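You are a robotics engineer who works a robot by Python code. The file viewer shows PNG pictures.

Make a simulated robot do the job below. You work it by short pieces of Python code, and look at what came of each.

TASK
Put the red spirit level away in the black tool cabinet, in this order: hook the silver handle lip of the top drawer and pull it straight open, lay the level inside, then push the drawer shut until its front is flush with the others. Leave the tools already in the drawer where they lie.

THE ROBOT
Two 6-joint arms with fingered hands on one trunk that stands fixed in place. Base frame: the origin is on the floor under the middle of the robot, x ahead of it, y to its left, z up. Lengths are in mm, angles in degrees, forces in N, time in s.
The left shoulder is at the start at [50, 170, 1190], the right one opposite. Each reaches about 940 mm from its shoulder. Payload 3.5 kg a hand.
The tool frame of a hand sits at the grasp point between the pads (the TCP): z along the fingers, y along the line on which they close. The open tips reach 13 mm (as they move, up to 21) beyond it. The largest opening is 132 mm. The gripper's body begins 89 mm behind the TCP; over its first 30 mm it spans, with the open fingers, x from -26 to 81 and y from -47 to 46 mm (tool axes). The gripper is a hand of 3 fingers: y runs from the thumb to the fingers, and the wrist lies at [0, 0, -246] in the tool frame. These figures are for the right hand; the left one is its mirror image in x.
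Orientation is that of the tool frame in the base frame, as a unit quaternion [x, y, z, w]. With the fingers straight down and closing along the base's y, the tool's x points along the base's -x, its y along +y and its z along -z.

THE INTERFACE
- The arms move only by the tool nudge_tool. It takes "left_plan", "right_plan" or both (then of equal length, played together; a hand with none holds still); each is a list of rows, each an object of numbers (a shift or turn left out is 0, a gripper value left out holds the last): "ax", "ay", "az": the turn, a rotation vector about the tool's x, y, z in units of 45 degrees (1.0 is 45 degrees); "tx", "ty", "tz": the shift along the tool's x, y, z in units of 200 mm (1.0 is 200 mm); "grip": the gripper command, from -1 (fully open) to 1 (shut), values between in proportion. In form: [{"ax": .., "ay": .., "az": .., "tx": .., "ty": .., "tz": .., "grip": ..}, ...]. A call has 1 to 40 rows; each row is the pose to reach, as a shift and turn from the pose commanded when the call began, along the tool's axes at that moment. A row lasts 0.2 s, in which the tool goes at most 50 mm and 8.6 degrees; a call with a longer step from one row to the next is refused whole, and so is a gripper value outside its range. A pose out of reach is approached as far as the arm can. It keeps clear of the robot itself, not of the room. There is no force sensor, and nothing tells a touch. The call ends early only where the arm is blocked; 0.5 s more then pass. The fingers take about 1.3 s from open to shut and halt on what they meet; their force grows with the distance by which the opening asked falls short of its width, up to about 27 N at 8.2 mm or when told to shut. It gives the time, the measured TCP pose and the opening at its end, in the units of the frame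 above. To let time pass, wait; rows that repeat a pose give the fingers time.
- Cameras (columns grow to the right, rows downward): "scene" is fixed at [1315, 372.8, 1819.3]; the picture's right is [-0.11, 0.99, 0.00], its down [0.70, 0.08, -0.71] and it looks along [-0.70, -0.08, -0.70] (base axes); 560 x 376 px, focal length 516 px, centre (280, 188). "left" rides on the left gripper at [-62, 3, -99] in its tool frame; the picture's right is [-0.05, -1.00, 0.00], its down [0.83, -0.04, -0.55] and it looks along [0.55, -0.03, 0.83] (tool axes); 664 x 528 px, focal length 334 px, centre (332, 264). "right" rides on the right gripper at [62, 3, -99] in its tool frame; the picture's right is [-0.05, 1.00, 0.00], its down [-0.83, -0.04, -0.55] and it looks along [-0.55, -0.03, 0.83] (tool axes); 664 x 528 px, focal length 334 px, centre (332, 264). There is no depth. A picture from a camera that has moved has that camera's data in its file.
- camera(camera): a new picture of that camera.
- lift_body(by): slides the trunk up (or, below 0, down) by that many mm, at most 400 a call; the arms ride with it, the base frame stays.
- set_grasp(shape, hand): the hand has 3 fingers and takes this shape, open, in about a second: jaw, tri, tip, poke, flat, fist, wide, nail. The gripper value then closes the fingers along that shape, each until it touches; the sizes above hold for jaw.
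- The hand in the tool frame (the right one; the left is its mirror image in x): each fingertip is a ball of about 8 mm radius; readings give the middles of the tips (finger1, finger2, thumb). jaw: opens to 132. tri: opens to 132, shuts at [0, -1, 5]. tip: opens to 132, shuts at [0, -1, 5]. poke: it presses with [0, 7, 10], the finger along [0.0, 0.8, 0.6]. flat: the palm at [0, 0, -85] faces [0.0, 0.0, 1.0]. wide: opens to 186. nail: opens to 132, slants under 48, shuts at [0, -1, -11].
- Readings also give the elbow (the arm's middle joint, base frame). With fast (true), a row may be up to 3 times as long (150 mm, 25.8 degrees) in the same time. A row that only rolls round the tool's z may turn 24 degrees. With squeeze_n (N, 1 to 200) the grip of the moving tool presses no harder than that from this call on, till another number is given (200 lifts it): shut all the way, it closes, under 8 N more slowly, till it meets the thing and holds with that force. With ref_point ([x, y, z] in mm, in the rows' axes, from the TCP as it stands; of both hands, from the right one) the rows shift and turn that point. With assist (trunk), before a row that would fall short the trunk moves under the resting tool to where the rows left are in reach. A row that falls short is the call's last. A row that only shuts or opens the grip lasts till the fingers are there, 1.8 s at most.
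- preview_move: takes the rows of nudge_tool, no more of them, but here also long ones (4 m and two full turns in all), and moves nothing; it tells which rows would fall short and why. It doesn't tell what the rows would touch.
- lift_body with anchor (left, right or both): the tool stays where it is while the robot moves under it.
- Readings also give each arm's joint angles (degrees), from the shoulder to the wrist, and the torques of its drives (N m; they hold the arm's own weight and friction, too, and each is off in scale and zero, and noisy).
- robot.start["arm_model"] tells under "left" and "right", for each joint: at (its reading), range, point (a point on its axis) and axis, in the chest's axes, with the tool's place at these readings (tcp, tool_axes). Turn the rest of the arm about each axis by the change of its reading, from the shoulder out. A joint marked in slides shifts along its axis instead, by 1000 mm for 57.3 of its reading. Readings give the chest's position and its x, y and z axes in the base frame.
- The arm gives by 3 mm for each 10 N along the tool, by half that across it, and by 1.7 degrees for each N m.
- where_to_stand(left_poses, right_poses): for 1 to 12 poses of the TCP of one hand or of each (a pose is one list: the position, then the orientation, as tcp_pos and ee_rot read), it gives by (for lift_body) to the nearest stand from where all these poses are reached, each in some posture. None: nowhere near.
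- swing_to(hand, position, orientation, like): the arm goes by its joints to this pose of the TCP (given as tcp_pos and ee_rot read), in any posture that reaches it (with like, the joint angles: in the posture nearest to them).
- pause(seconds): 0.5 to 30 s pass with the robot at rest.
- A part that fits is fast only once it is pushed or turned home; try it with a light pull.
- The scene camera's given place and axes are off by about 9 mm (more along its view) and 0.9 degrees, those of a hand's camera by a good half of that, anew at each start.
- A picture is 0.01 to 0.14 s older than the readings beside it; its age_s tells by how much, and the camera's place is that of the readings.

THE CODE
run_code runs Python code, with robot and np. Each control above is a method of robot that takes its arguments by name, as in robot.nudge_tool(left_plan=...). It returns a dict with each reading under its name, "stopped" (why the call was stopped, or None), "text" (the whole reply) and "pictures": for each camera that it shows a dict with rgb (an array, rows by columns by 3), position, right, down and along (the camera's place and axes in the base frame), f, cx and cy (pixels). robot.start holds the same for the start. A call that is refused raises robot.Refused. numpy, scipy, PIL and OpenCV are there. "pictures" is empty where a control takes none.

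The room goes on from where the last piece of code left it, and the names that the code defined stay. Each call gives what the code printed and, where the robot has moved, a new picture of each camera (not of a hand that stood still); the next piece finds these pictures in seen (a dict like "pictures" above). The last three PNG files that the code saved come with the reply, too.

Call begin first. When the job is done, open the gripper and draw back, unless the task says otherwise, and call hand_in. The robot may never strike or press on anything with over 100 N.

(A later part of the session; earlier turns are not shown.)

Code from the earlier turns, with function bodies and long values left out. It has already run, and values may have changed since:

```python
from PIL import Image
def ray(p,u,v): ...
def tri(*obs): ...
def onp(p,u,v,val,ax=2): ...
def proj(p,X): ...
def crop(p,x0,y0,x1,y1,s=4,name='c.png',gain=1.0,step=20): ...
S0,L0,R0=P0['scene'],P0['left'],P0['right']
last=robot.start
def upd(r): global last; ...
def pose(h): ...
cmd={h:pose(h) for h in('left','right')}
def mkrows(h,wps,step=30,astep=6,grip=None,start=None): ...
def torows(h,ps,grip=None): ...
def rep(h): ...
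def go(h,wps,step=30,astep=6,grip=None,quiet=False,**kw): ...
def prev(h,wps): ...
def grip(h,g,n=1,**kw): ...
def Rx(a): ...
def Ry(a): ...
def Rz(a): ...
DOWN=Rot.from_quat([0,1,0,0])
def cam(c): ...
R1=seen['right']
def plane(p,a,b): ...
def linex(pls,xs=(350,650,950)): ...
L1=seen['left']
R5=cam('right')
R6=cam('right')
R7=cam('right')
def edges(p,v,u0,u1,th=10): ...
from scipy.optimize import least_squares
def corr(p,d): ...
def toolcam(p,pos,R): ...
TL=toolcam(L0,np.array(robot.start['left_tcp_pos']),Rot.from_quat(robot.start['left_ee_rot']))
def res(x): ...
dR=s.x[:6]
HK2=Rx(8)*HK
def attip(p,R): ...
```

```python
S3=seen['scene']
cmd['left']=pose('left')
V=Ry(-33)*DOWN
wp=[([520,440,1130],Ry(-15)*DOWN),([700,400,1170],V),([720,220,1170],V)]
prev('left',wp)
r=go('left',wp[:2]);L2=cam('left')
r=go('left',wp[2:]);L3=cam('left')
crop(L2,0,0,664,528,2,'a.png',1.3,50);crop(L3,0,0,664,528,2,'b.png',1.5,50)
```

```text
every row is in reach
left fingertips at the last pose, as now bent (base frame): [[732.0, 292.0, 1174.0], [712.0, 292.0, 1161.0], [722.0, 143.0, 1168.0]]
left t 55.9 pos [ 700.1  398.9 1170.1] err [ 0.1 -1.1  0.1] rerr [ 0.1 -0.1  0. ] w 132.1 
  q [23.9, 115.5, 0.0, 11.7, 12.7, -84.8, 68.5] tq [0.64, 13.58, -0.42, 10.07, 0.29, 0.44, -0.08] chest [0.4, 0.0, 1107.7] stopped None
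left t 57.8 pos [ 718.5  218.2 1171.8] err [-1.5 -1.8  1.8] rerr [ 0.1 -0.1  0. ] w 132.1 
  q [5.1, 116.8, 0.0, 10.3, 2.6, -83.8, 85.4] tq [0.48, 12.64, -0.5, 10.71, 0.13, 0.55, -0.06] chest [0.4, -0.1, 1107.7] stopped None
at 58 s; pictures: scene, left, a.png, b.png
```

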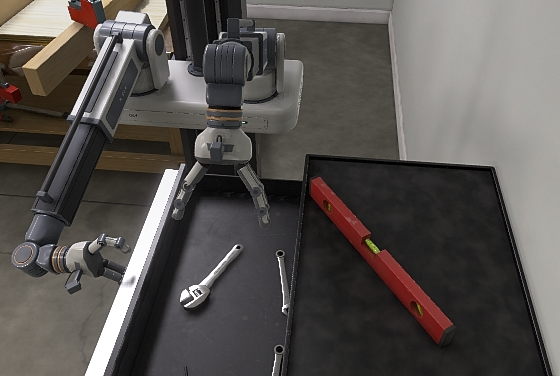

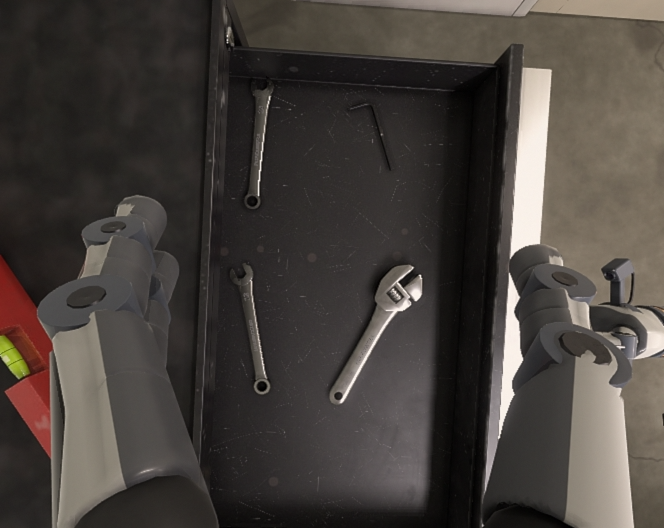

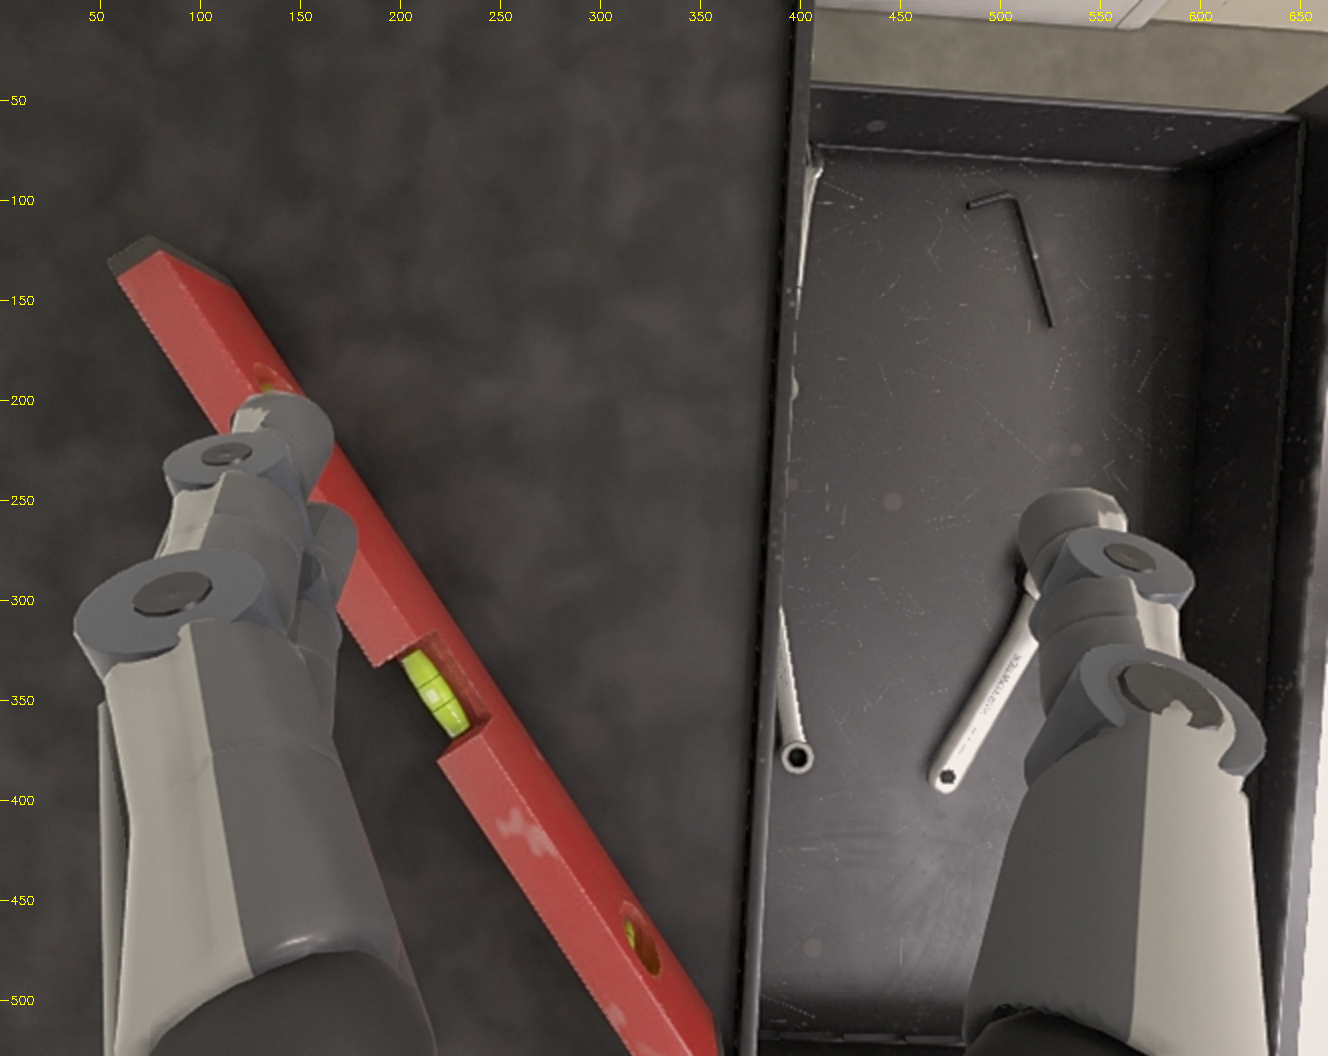

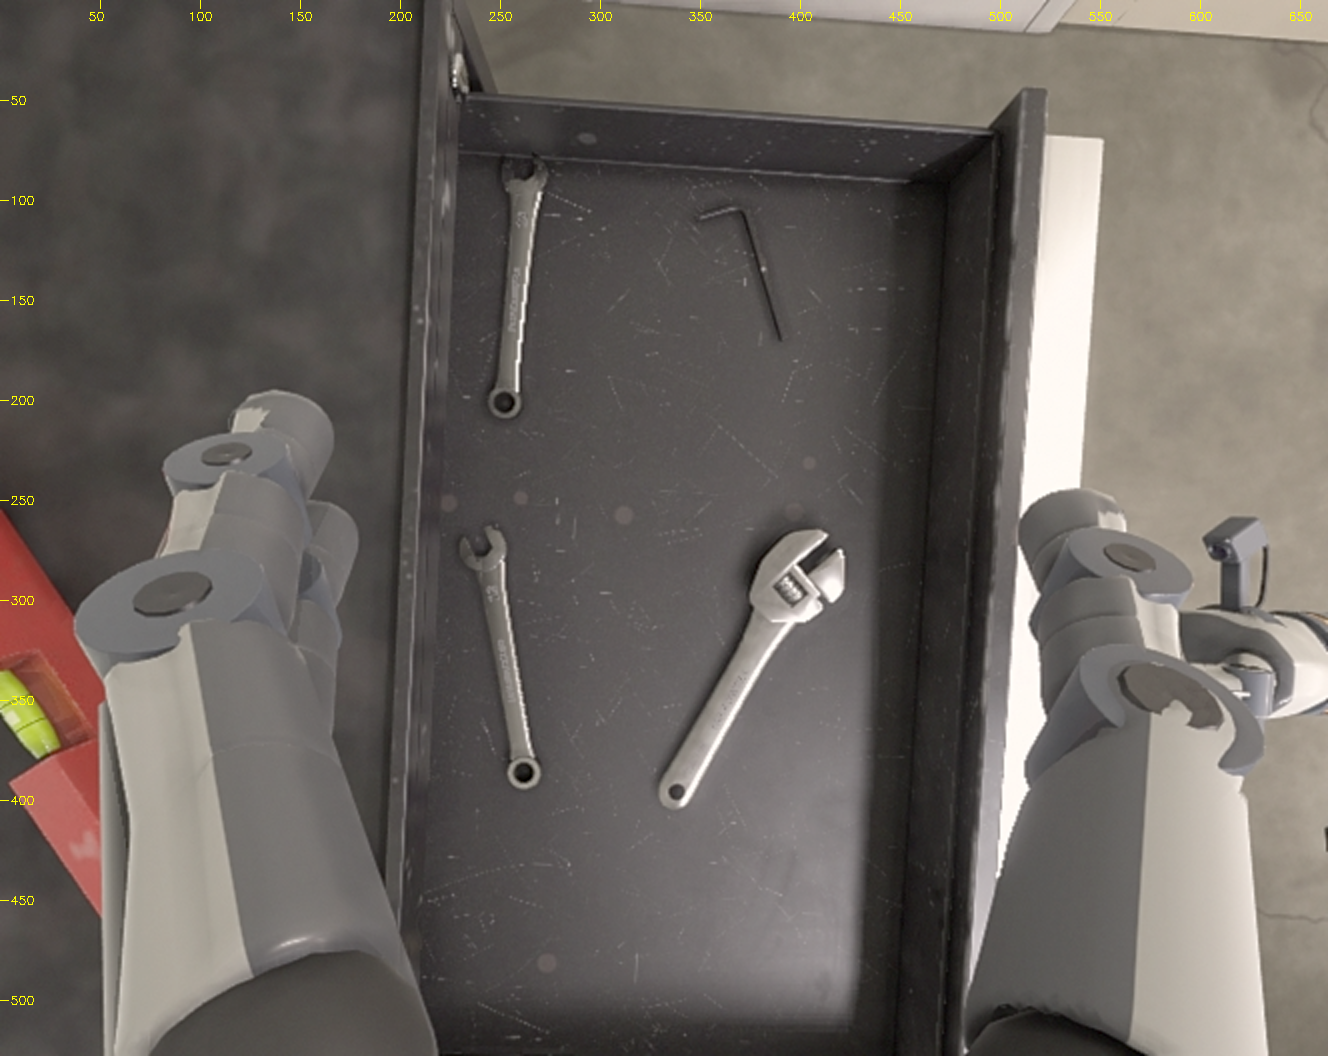

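```python
V2=Rz(32)*Ry(-33)*DOWN
wp=[([720,400,1170],V),([660,490,1150],V2),([640,480,1120],Rz(32)*Ry(-8)*DOWN)]
prev('left',wp)
r=go('left',wp[:2]);L4=cam('left')
r=go('left',wp[2:]);L5=cam('left')
crop(L4,0,0,664,528,2,'a.png',1.3,50);crop(L5,0,0,664,528,2,'b.png',1.3,50)
```

```text
every row is in reach
left fingertips at the last pose, as now bent (base frame): [[611.0, 548.0, 1118.0], [591.0, 535.0, 1115.0], [680.0, 415.0, 1118.0]]
left t 61.2 pos [ 659.4  488.  1152.1] err [-0.6 -2.   2.1] rerr [-0.  -0.1  0.2] w 132.1 
  q [26.5, 114.4, 0.0, 10.7, -3.0, -81.4, 95.2] tq [-0.47, 13.76, -0.55, 10.37, -0.09, 0.47, 0.04] chest [0.4, 0.0, 1107.7] stopped None
left t 62.7 pos [ 641.3  478.7 1122.5] err [ 1.3 -1.3  2.5] rerr [-0.2  0.2  0.1] w 132.1 
  q [27.3, 112.3, 0.0, 15.0, -0.6, -104.4, 94.6] tq [0.11, 14.66, -0.63, 9.16, -0.01, 0.2, 0.01] chest [0.5, 0.1, 1107.7] stopped None
at 63 s; pictures: scene, left, a.png, b.png
```

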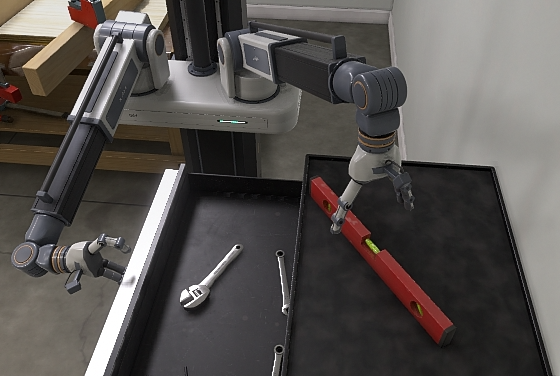

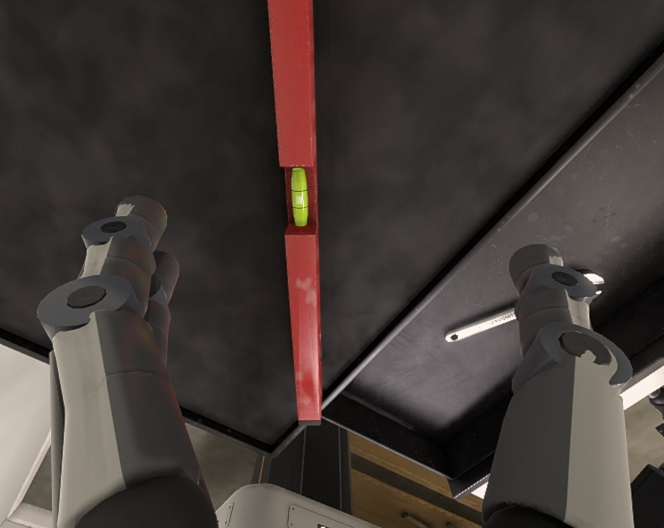

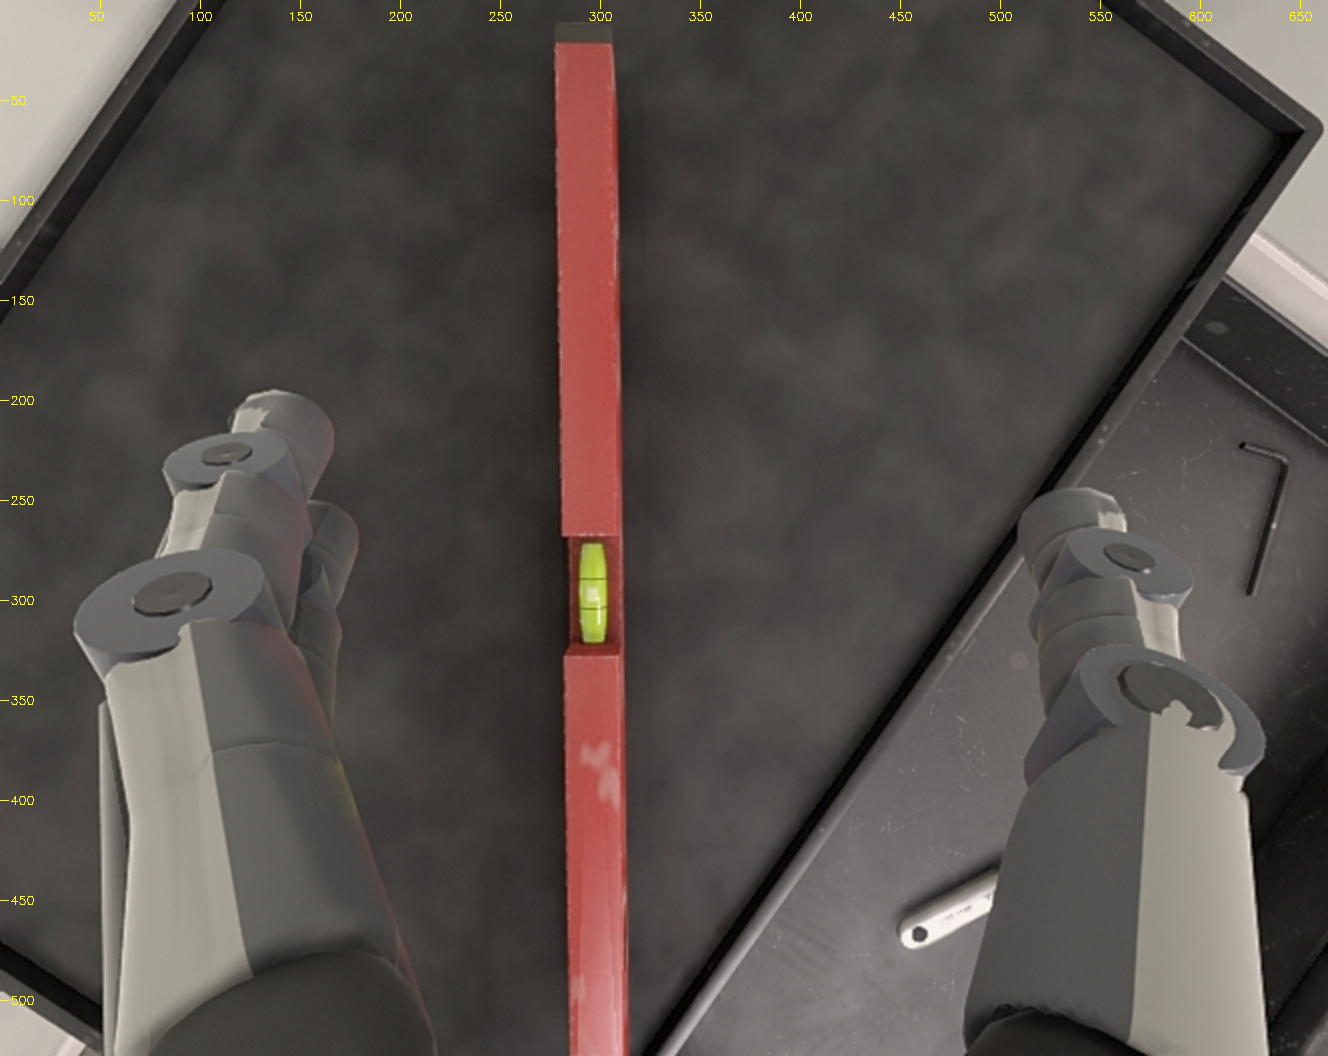

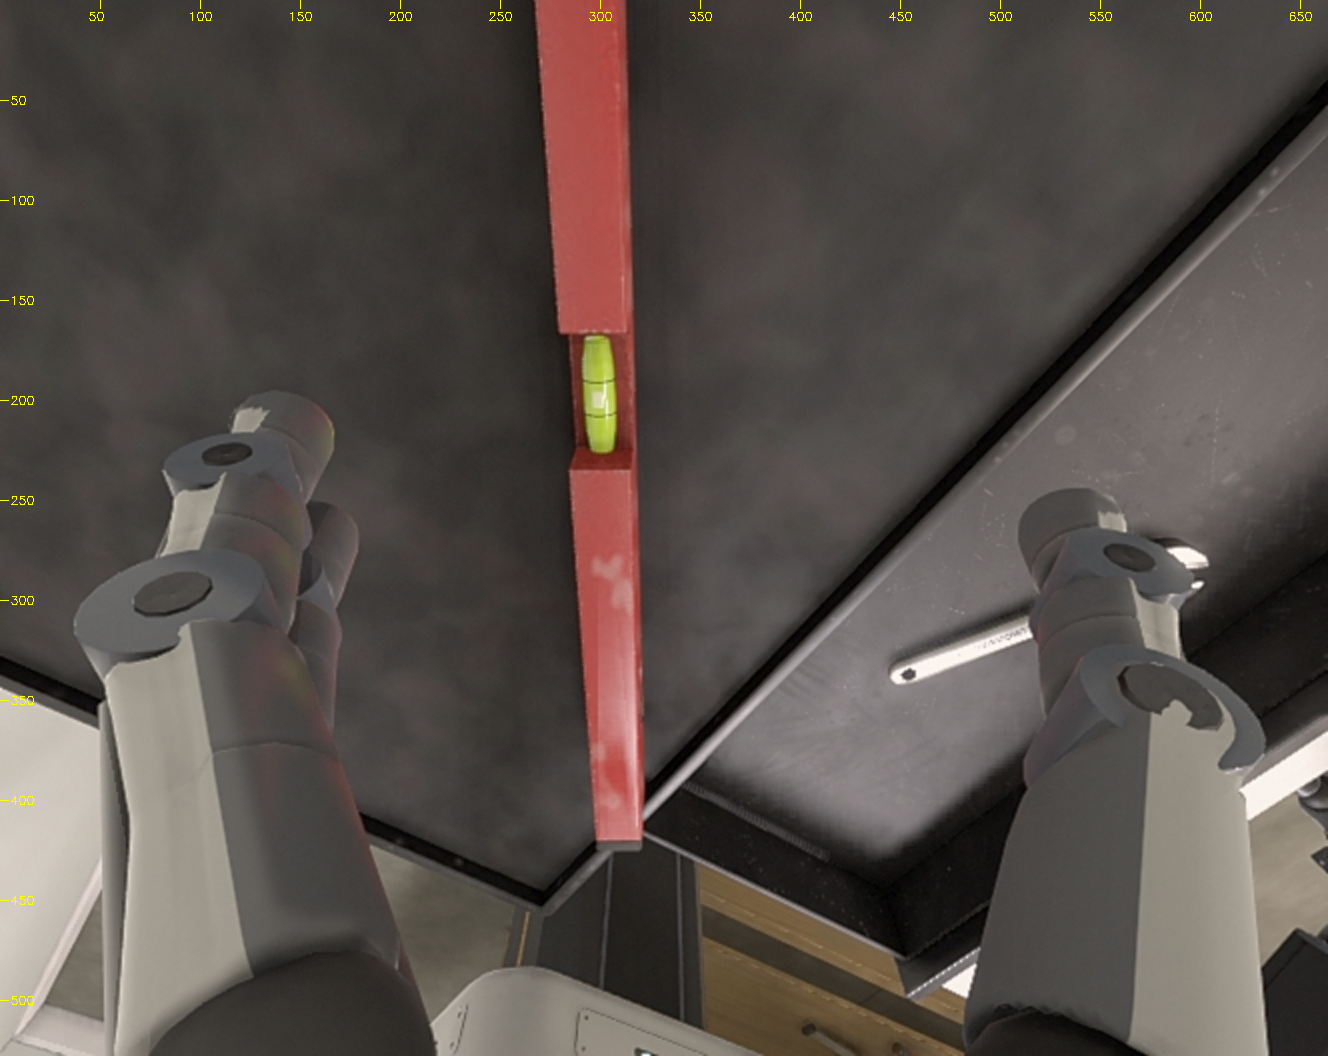

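```python
Rc=lambda p:corr(p,dR)
pts={
'A':[('l',L2,219.5,380.5),('l',L3,5,391),('l',L4,282.5,328),('l',L5,285.5,235),('s',S3,370.5,233)],
'B':[('l',L2,238,367),('l',L3,27,379),('l',L4,310,327.5),('l',L5,315,235),('s',S3,361.5,237)],
'C':[('l',L2,186.5,333),('l',L4,281,268),('l',L5,279.5,166.5),('s',S3,385,249.3)],
'D':[('l',L2,204,322),('l',L4,309,267.5),('l',L5,313,166),('s',S3,376.5,253)],
'E':[('l',L2,59,138),('l',L4,278,21.5),('s',S3,453,324)],
'F':[('l',L2,80,125),('l',L4,306,21.5),('s',S3,443.5,329)],
'G':[('l',L0,441,182.5),('l',L1,476,233),('l',L5,298.5,420),('s',S3,320.5,177.3)],
'H':[('l',L0,467,168.5),('l',L1,514,217),('l',L5,321,419.5),('s',S3,311,180.3)],
'wr':[('l',L2,473.5,388),('l',L3,338.5,395.5),('l',L4,459.5,467),('l',L5,454,337),('s',S3,238.7,247.3)],
'ring1':[('l',L2,398.5,378.5),('l',L3,262,386),('s',S3,280.5,253.3)],
'ring2':[('l',L3,252.5,201),('s',S3,279.8,349.3)],
'al1':[('l',L2,525.5,163),('l',L3,390,170),('l',L4,624.5,297),('s',S3,186.8,366.5)],
'al2':[('l',L2,483.5,103),('l',L3,349,109),('l',L4,620,222.5)],
'wallfar':[('l',L2,650,59),('l',L3,498,66)],
'wallnear':[('l',L5,452,479),('s',S3,189,173.5)],
'spot':[('l',L2,446,250.5),('l',L3,312,257.5),('l',L4,509,331),('l',L5,532,217.5),('s',S3,245.5,317.8)],
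'cab1':[('l',L0,438,281),('l',L1,459,334),('l',L5,272,457),('s',S3,306.5,154.3),('r',R7,283,472),('r',R5,244.5,472.5),('r',R6,333.5,470.5)],
'cab2':[('l',L4,662,64),('r',R1,398.5,392.5)],
}
ltips=[([-11.9,73.5,4.9],(141,221)),([11.7,74.3,5.0],(158,271)),([0.3,-75.3,3.4],(536,269))]
X0=[tri(*[(p,u,v) for c,p,u,v in ob])[0] for ob in pts.values()]
def res2(x):
    D={'l':x[:6],'s':x[6:12],'r':dR};o=[]
    for i,ob in enumerate(pts.values()):
        X=x[12+3*i:15+3*i]
        for c,p,u,v in ob:o+=list(proj(corr(p,D[c]),X)-(u,v))
    for X,uv in ltips:o+=list((proj(corr(TL,D['l']),X)-uv)/4)
    o+=list(x[:3]/4)+list(x[3:6]/0.4)+list(x[6:9]/8)+list(x[9:12]/0.7)
    return np.array(o)
s=least_squares(res2,np.r_[np.zeros(12),np.ravel(X0)],loss='soft_l1',f_scale=1.5)
dL,dS=s.x[:6],s.x[6:12];print(dL,dS,np.sqrt(np.mean(s.fun**2)),np.abs(s.fun).max(),s.fun[-18:-12]*4)
PT={k:s.x[12+3*i:15+3*i] for i,k in enumerate(pts)}
for k,v in PT.items():print(k,v)
Lc=lambda p:corr(p,dL);Sc=lambda p:corr(p,dS)
c=(PT['A']+PT['B']+PT['C']+PT['D'])/4;dv=(PT['E']+PT['F']-PT['G']-PT['H'])/2
print('centre',c,(PT['E']+PT['F']+PT['G']+PT['H'])/4,'len',np.linalg.norm(dv),'ang',np.degrees(np.arctan2(dv[1],dv[0])),'w',np.linalg.norm(PT['A']-PT['B']),'notch',np.linalg.norm(PT['A']-PT['C']))
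crop(S3,420,300,470,360,14,'a.png',1.4,10);crop(L2,40,105,150,165,8,'b.png',1.4,10);crop(L2,170,300,280,400,8,'c.png',1.4,10)
```

```text
[-4.6 -4.2 -9.3 -0.5 -0.1 -0.3] [  5.2 -15.2   8.6   0.1   0.4   0.2] 0.8117430853388509 4.001835590345706 [ 0.8 -1.1 -2.5  1.8  0.7  1. ]
A [ 592.2  490.6 1010.5]
B [ 604.   473.2 1010.2]
C [ 632.1  518.6 1016.2]
D [ 645.   501.7 1023. ]
E [ 788.5  630.1 1013.2]
F [ 800.2  612.2 1014.5]
G [ 435.9  377.6 1010.7]
H [ 446.8  359.2 1009.3]
wr [535.9 198.  857.8]
ring1 [543.8 299.7 856.8]
ring2 [786.8 322.8 857.2]
al1 [839.8 143.7 853.4]
al2 [918.  202.3 848.5]
wallfar [952.3  33.9 907.5]
wallnear [346.6  39.3 906.7]
spot [717.4 242.  849.3]
cab1 [311.8 339.8 969. ]
cab2 [987.7 339.7 969.9]
centre [ 618.3  496.  1015. ] [ 617.8  494.8 1011.9] len 434.14036590686345 ang 35.6059904900807 w 21.076524940684827 notch 49.1104631366939
at 63 s; pictures: a.png, b.png, c.png
```

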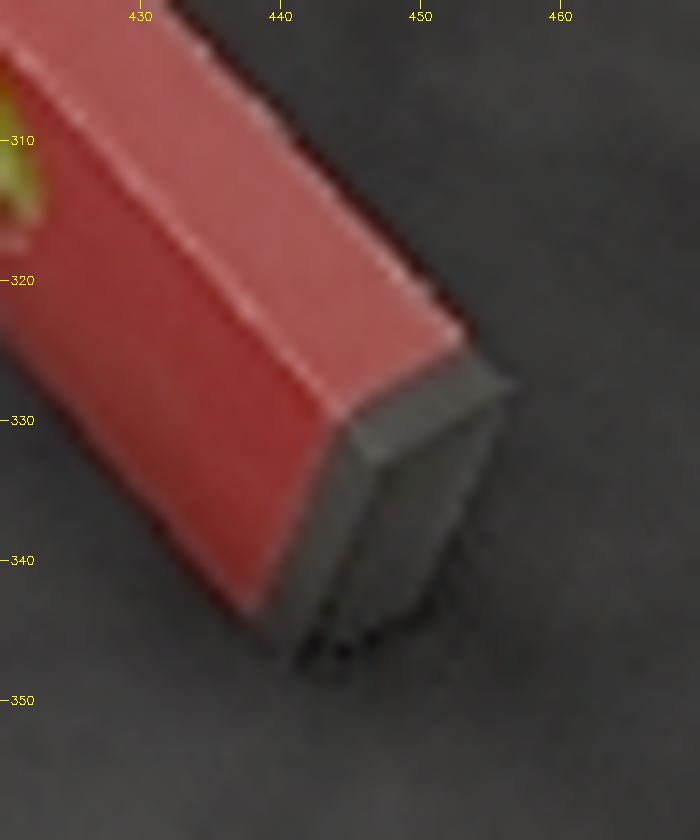

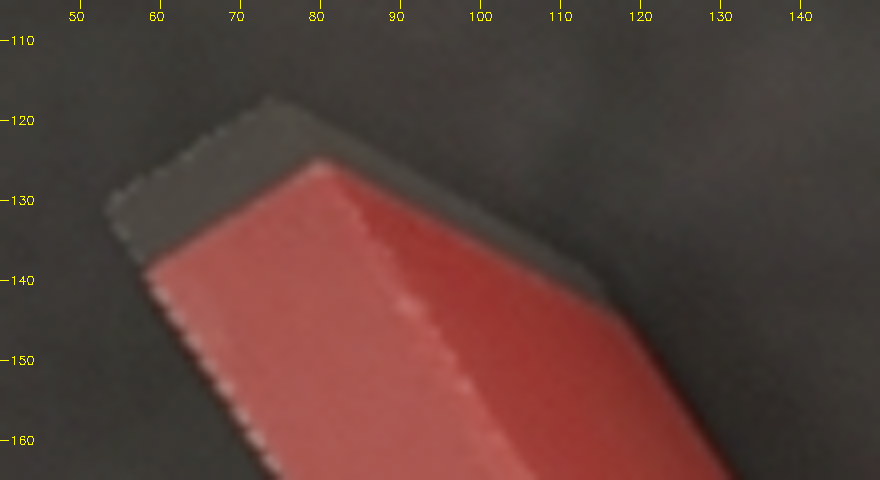

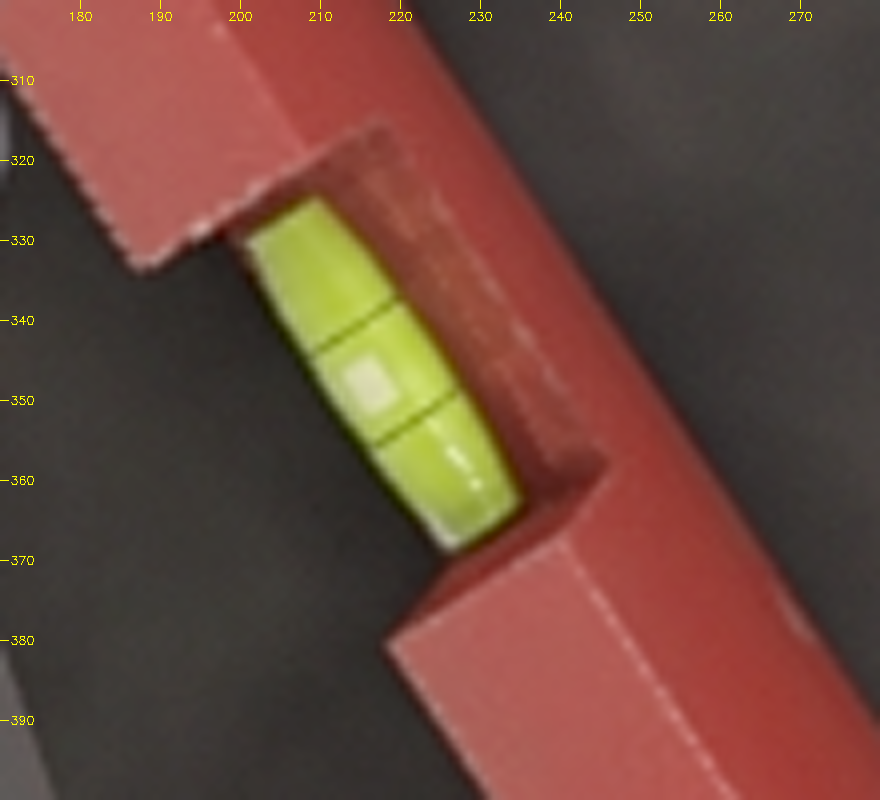

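```python
print('F bottom',tri((Lc(L2),117,145),(Sc(S3),438,344)))
def under(p,u,v,X):
    o,d=ray(p,u,v);t=((X[:2]-o[:2])@d[:2])/(d[:2]@d[:2]);return o+t*d
print('F bottom',under(Lc(L2),117,145,PT['F']),under(Sc(S3),438,344,PT['F']),'notch bottom',under(Lc(L2),246,358,PT['B']))
G=Rz(35.6)*DOWN
cmd['left']=pose('left')
r=go('left',[([618,495,1050],G)],step=20,grip=0.1)
grip('left',0.1,2)
L6=cam('left')
for k in'ABCD':print(k,proj(Lc(L6),PT[k]))
crop(L6,130,60,530,420,3,'a.png',1.3)
```

```text
F bottom (array([801. , 614.4, 962.6]), array([0.1, 0.1]))
F bottom [799.9 612.3 966.1] [801.2 614.2 962.8] notch bottom [605.  474.6 989.4]
left t 64.1 pos [ 614.8  494.2 1048.2] err [-3.2 -0.8 -1.8] rerr [ 0.1 -0.2  0. ] w 72.5 
  q [29.8, 106.1, 0.0, 14.6, 0.0, -105.8, 95.8] tq [-0.34, 14.63, -0.46, 6.69, -0.01, 0.09, -0.07] chest [0.5, 0.1, 1107.7] stopped None
left t 64.9 pos [ 615.   494.2 1048.3] err [-3.  -0.8 -1.7] rerr [ 0.1 -0.2  0. ] w 58.4 
  q [29.8, 106.1, 0.0, 14.6, 0.0, -105.7, 95.8] tq [0.1, 14.86, -0.46, 6.86, -0.01, 0.03, -0.01] chest [0.5, 0.1, 1107.7] stopped None
  tips [[-11.6, 37.2, 5.8], [11.9, 37.2, 5.0], [0.0, -37.5, 3.5]]
A [319.3 256.6]
B [360.5 259.1]
C [323.7 164.6]
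D [377.2 171.2]
at 65 s; pictures: scene, left, a.png
```

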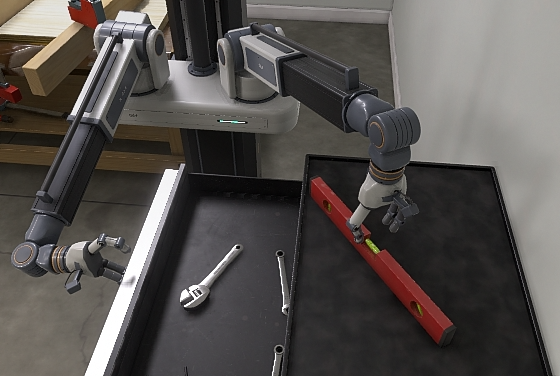

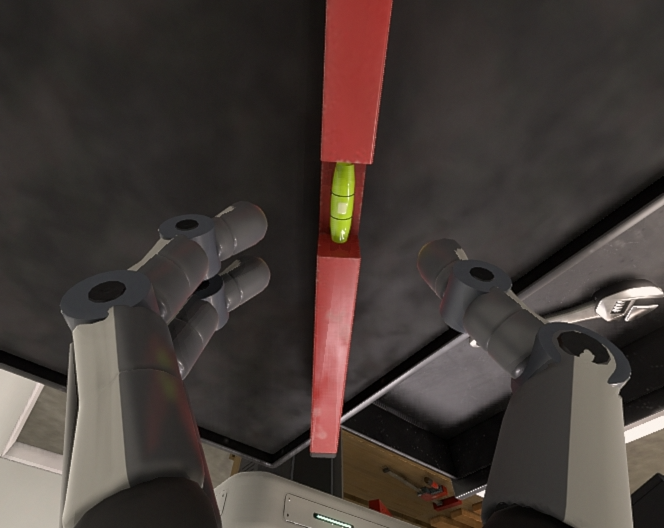

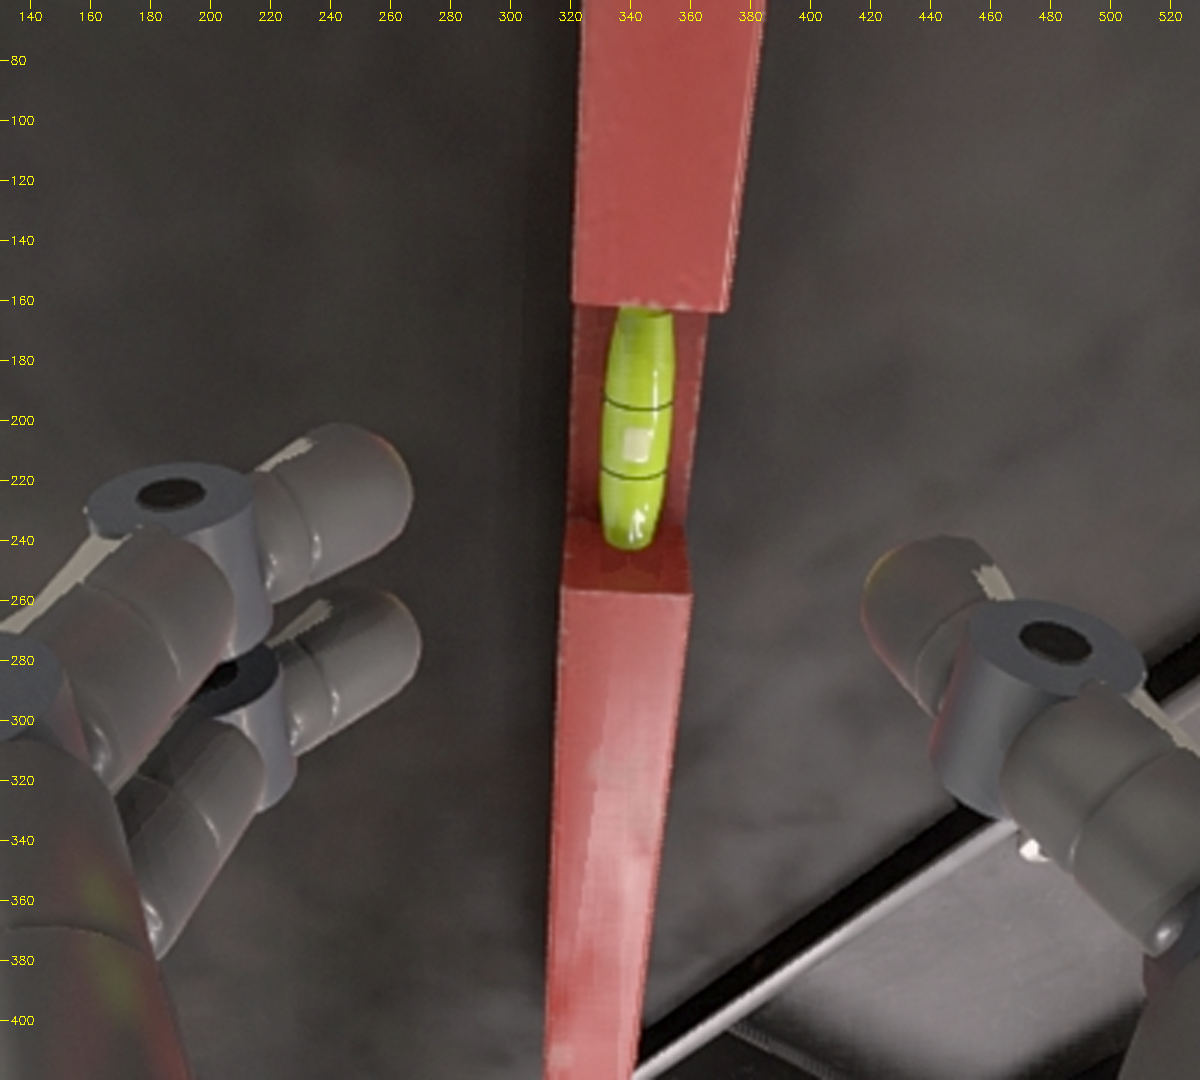

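```python
q=Lc(L6)
cs=np.array([onp(q,u,v,1011) for u,v in((317.5,256.5),(360.5,258),(321,161),(372.5,163.5))]);print(cs,cs.mean(0))
cmd['left']=pose('left')
tgt=cs.mean(0);tgt[2]=984
r=go('left',[([tgt[0],tgt[1],1030],G),(tgt,G)],step=10)
L7=cam('left');crop(L7,130,60,530,420,3,'a.png',1.3)
```

```text
[[ 591.9  491.5 1011. ]
 [ 604.9  474.  1011. ]
 [ 631.2  519.6 1011. ]
 [ 644.1  501.8 1011. ]] [ 618.   496.7 1011. ]
left t 66.7 pos [620.5 495.8 986.4] err [ 2.5 -0.9  2.4] rerr [ 0.1 -0.2  0. ] w 59.2 
  q [29.8, 100.8, 0.0, 14.1, 0.0, -100.4, 95.8] tq [0.14, 15.21, -0.6, 4.32, 0.03, 0.04, 0.0] chest [0.5, 0.1, 1107.7] stopped None
at 67 s; pictures: scene, left, a.png
```

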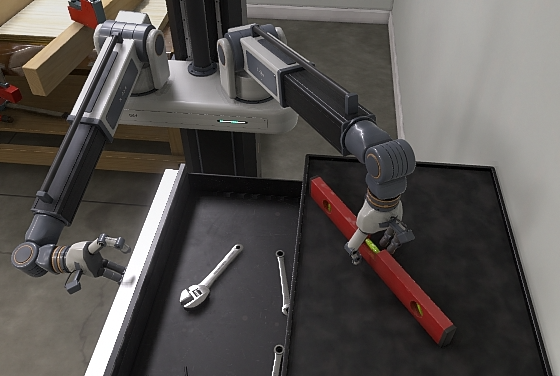

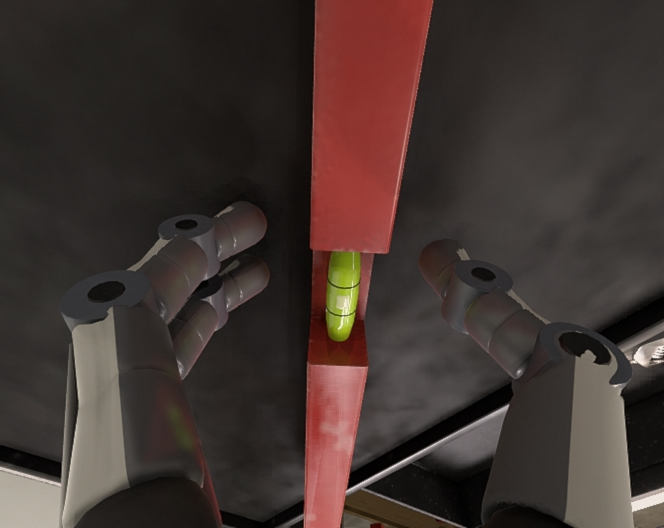

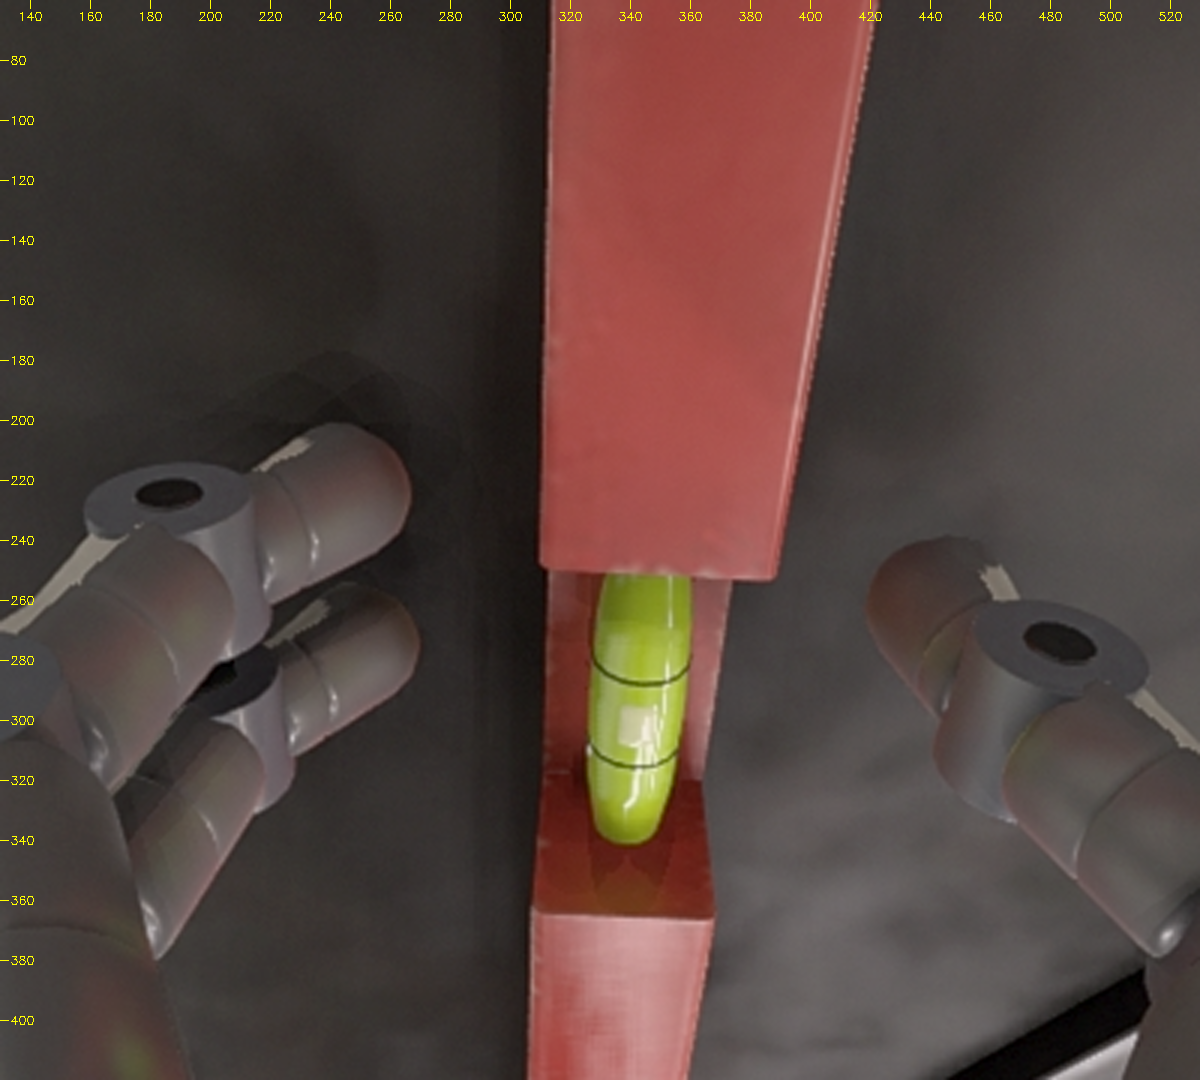

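```python
q=Lc(L7)
cs=np.array([onp(q,u,v,1011) for u,v in((307,364.5),(368,366),(310,249.5),(388.5,253))]);print(cs,cs.mean(0));print(under(q,364,320,cs[1]))
t=cmd['left'][0]+np.array([-1,0,-3])
r=go('left',[(t,G)],step=10)
grip('left',0.5);grip('left',1.0,2)
L8=cam('left');crop(L8,130,60,530,420,3,'a.png',1.3)
```

```text
[[ 590.8  489.8 1011. ]
 [ 604.   472.2 1011. ]
 [ 630.4  517.9 1011. ]
 [ 643.3  500.1 1011. ]] [ 617.1  495.  1011. ]
[604.3 471.9 987.3]
left t 67.2 pos [619.2 497.2 983.7] err [2.2 0.5 2.7] rerr [ 0.1 -0.2  0. ] w 59.2 
  q [29.8, 100.6, 0.0, 14.0, 0.0, -100.2, 95.7] tq [0.28, 15.09, -0.49, 4.21, 0.04, 0.08, 0.0] chest [0.5, 0.1, 1107.7] stopped None
left t 68.4 pos [619.2 497.2 983.9] err [2.2 0.5 2.9] rerr [ 0.1 -0.2  0. ] w 33.3 
  q [29.8, 100.6, 0.0, 14.0, 0.0, -100.2, 95.8] tq [0.05, 15.02, -0.65, 4.63, 0.01, 0.0, 0.01] chest [0.5, 0.1, 1107.7] stopped None
  tips [[-12.3, 23.4, 4.6], [11.6, 23.8, 4.5], [0.1, -24.4, 3.7]]
left t 70.3 pos [619.  497.4 983.2] err [2.  0.7 2.2] rerr [ 0.2 -0.2  0. ] w 20.3 
  q [29.8, 100.5, 0.0, 14.0, 0.0, -100.1, 95.7] tq [0.88, 17.11, -0.49, 4.46, 0.07, -0.17, -0.07] chest [0.6, 0.2, 1107.7] stopped None
  tips [[-12.6, 15.6, 4.6], [12.1, 16.1, 5.3], [0.5, -17.3, 2.4]]
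at 70 s; pictures: scene, left, a.png
```

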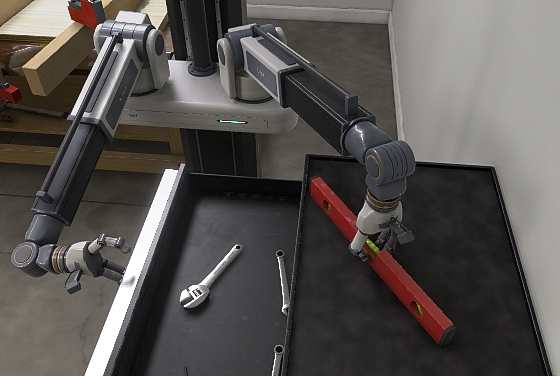

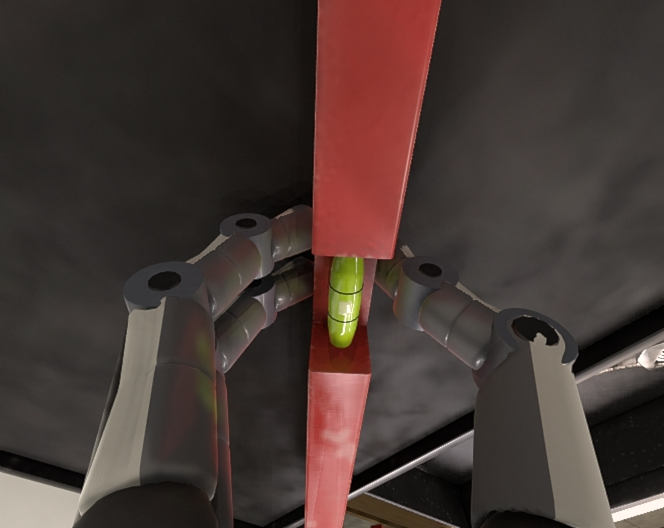

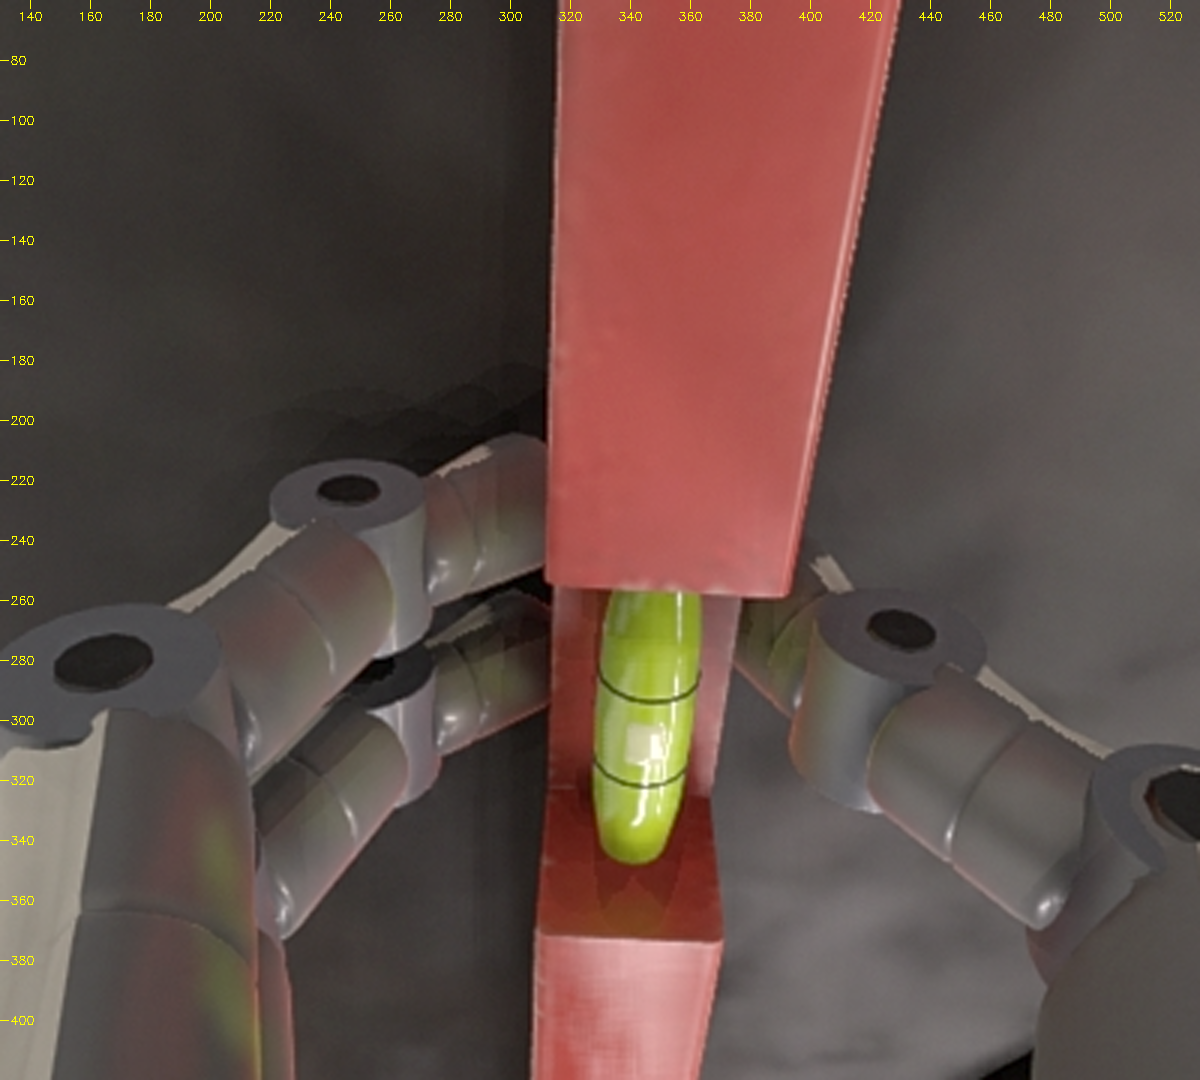

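```python
zg=cmd['left'][0][2];pg=cmd['left'][0].copy()
r=go('left',[(pg+[0,0,15],G)],step=4);a=cam('left')
r=go('left',[(pg+[0,0,60],G)],step=8);b=cam('left')
print(last['left_fingertips'])
Image.fromarray(np.hstack([L8['rgb'][:,200:480],a['rgb'][:,200:480],b['rgb'][:,200:480]])).resize((1680,1056)).save('a.png')
```

```text
left t 71.6 pos [620.2 497.8 996.8] err [3.2 1.1 0.8] rerr [ 0.1 -0.2  0. ] w 20.3 
  q [29.9, 101.8, 0.0, 14.2, 0.0, -101.4, 95.7] tq [0.99, 18.28, -0.38, 5.94, 0.04, -0.07, -0.07] chest [0.8, 0.3, 1107.7] stopped None
left t 73.9 pos [ 620.7  497.5 1043.3] err [3.7 0.8 2.3] rerr [ 0.1 -0.2  0. ] w 20.3 
  q [29.8, 105.6, 0.0, 14.8, 0.0, -105.2, 95.8] tq [-0.23, 17.6, -0.72, 7.17, 0.01, 0.05, -0.01] chest [0.8, 0.3, 1107.7] stopped None
[[-12.0, 16.3, 4.6], [12.1, 16.1, 5.3], [0.5, -17.3, 2.4]]
at 74 s; pictures: scene, left, a.png
```

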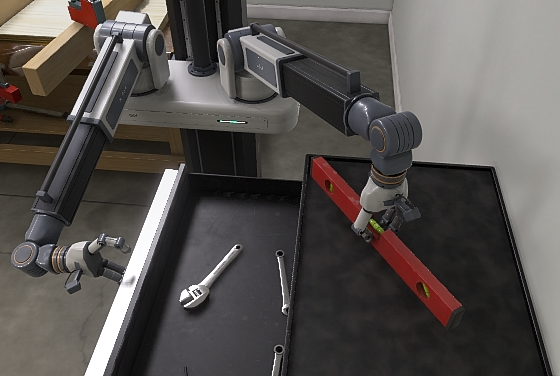

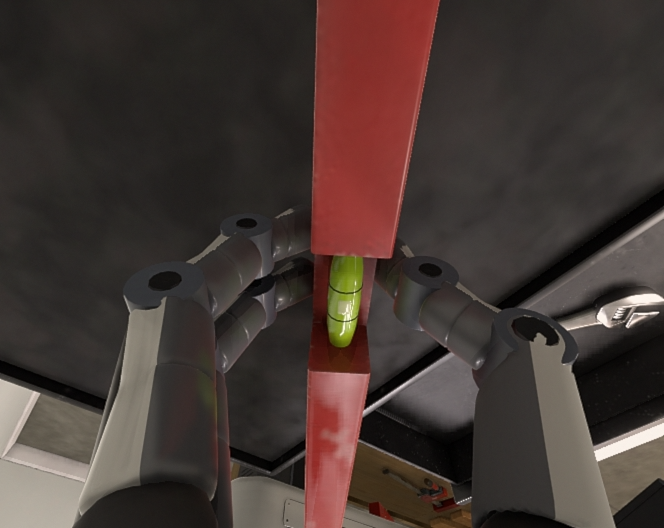

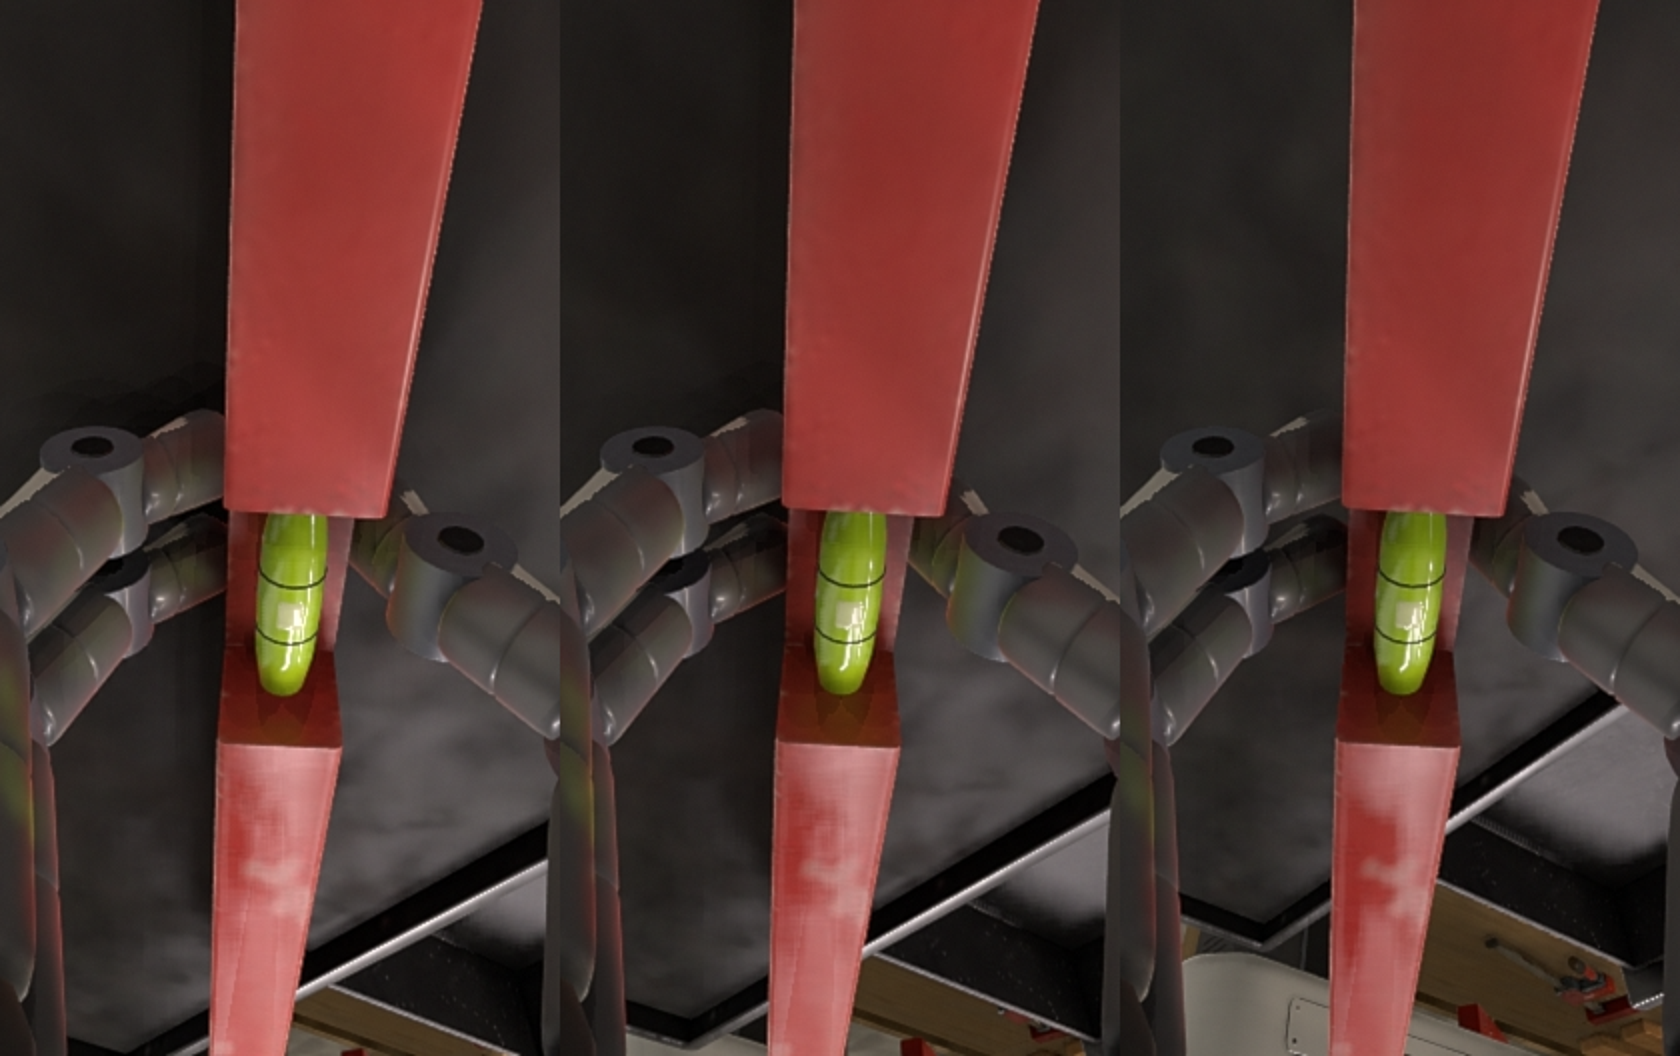

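```python
off=np.array([3,0.8,2])
wp=[(np.array([645,248,1043])-off,DOWN),(np.array([645,248,945])-off,DOWN),(np.array([645,248,870])-off,DOWN)]
prev('left',wp)
r=go('left',wp[:1],step=15,astep=2.5)
r=go('left',wp[1:2],step=12)
L9=cam('left');S4=cam('scene')
crop(S4,130,120,380,376,4,'a.png',1.4);crop(L9,0,0,664,528,2,'b.png',1.5,50)
```

```text
every row is in reach
left fingertips at the last pose, as now bent (base frame): [[655.0, 265.0, 863.0], [631.0, 265.0, 863.0], [643.0, 232.0, 865.0]]
left t 77.7 pos [ 644.5  248.2 1041. ] err [2.5 1.  0. ] rerr [0.2 0.3 0. ] w 20.2 
  q [7.3, 106.8, 0.0, 11.7, -0.4, -106.9, 82.6] tq [0.01, 16.47, -0.45, 8.46, 0.1, -0.06, 0.05] chest [0.8, -0.1, 1107.7] stopped None
left t 80.0 pos [644.3 247.5 943.8] err [2.3 0.3 0.8] rerr [0.2 0.3 0. ] w 20.2 
  q [7.3, 97.8, 0.0, 10.5, -0.3, -97.9, 82.7] tq [0.51, 16.67, -0.67, 3.72, 0.01, -0.02, -0.04] chest [0.8, -0.1, 1107.7] stopped None
at 80 s; pictures: scene, left, a.png, b.png
```

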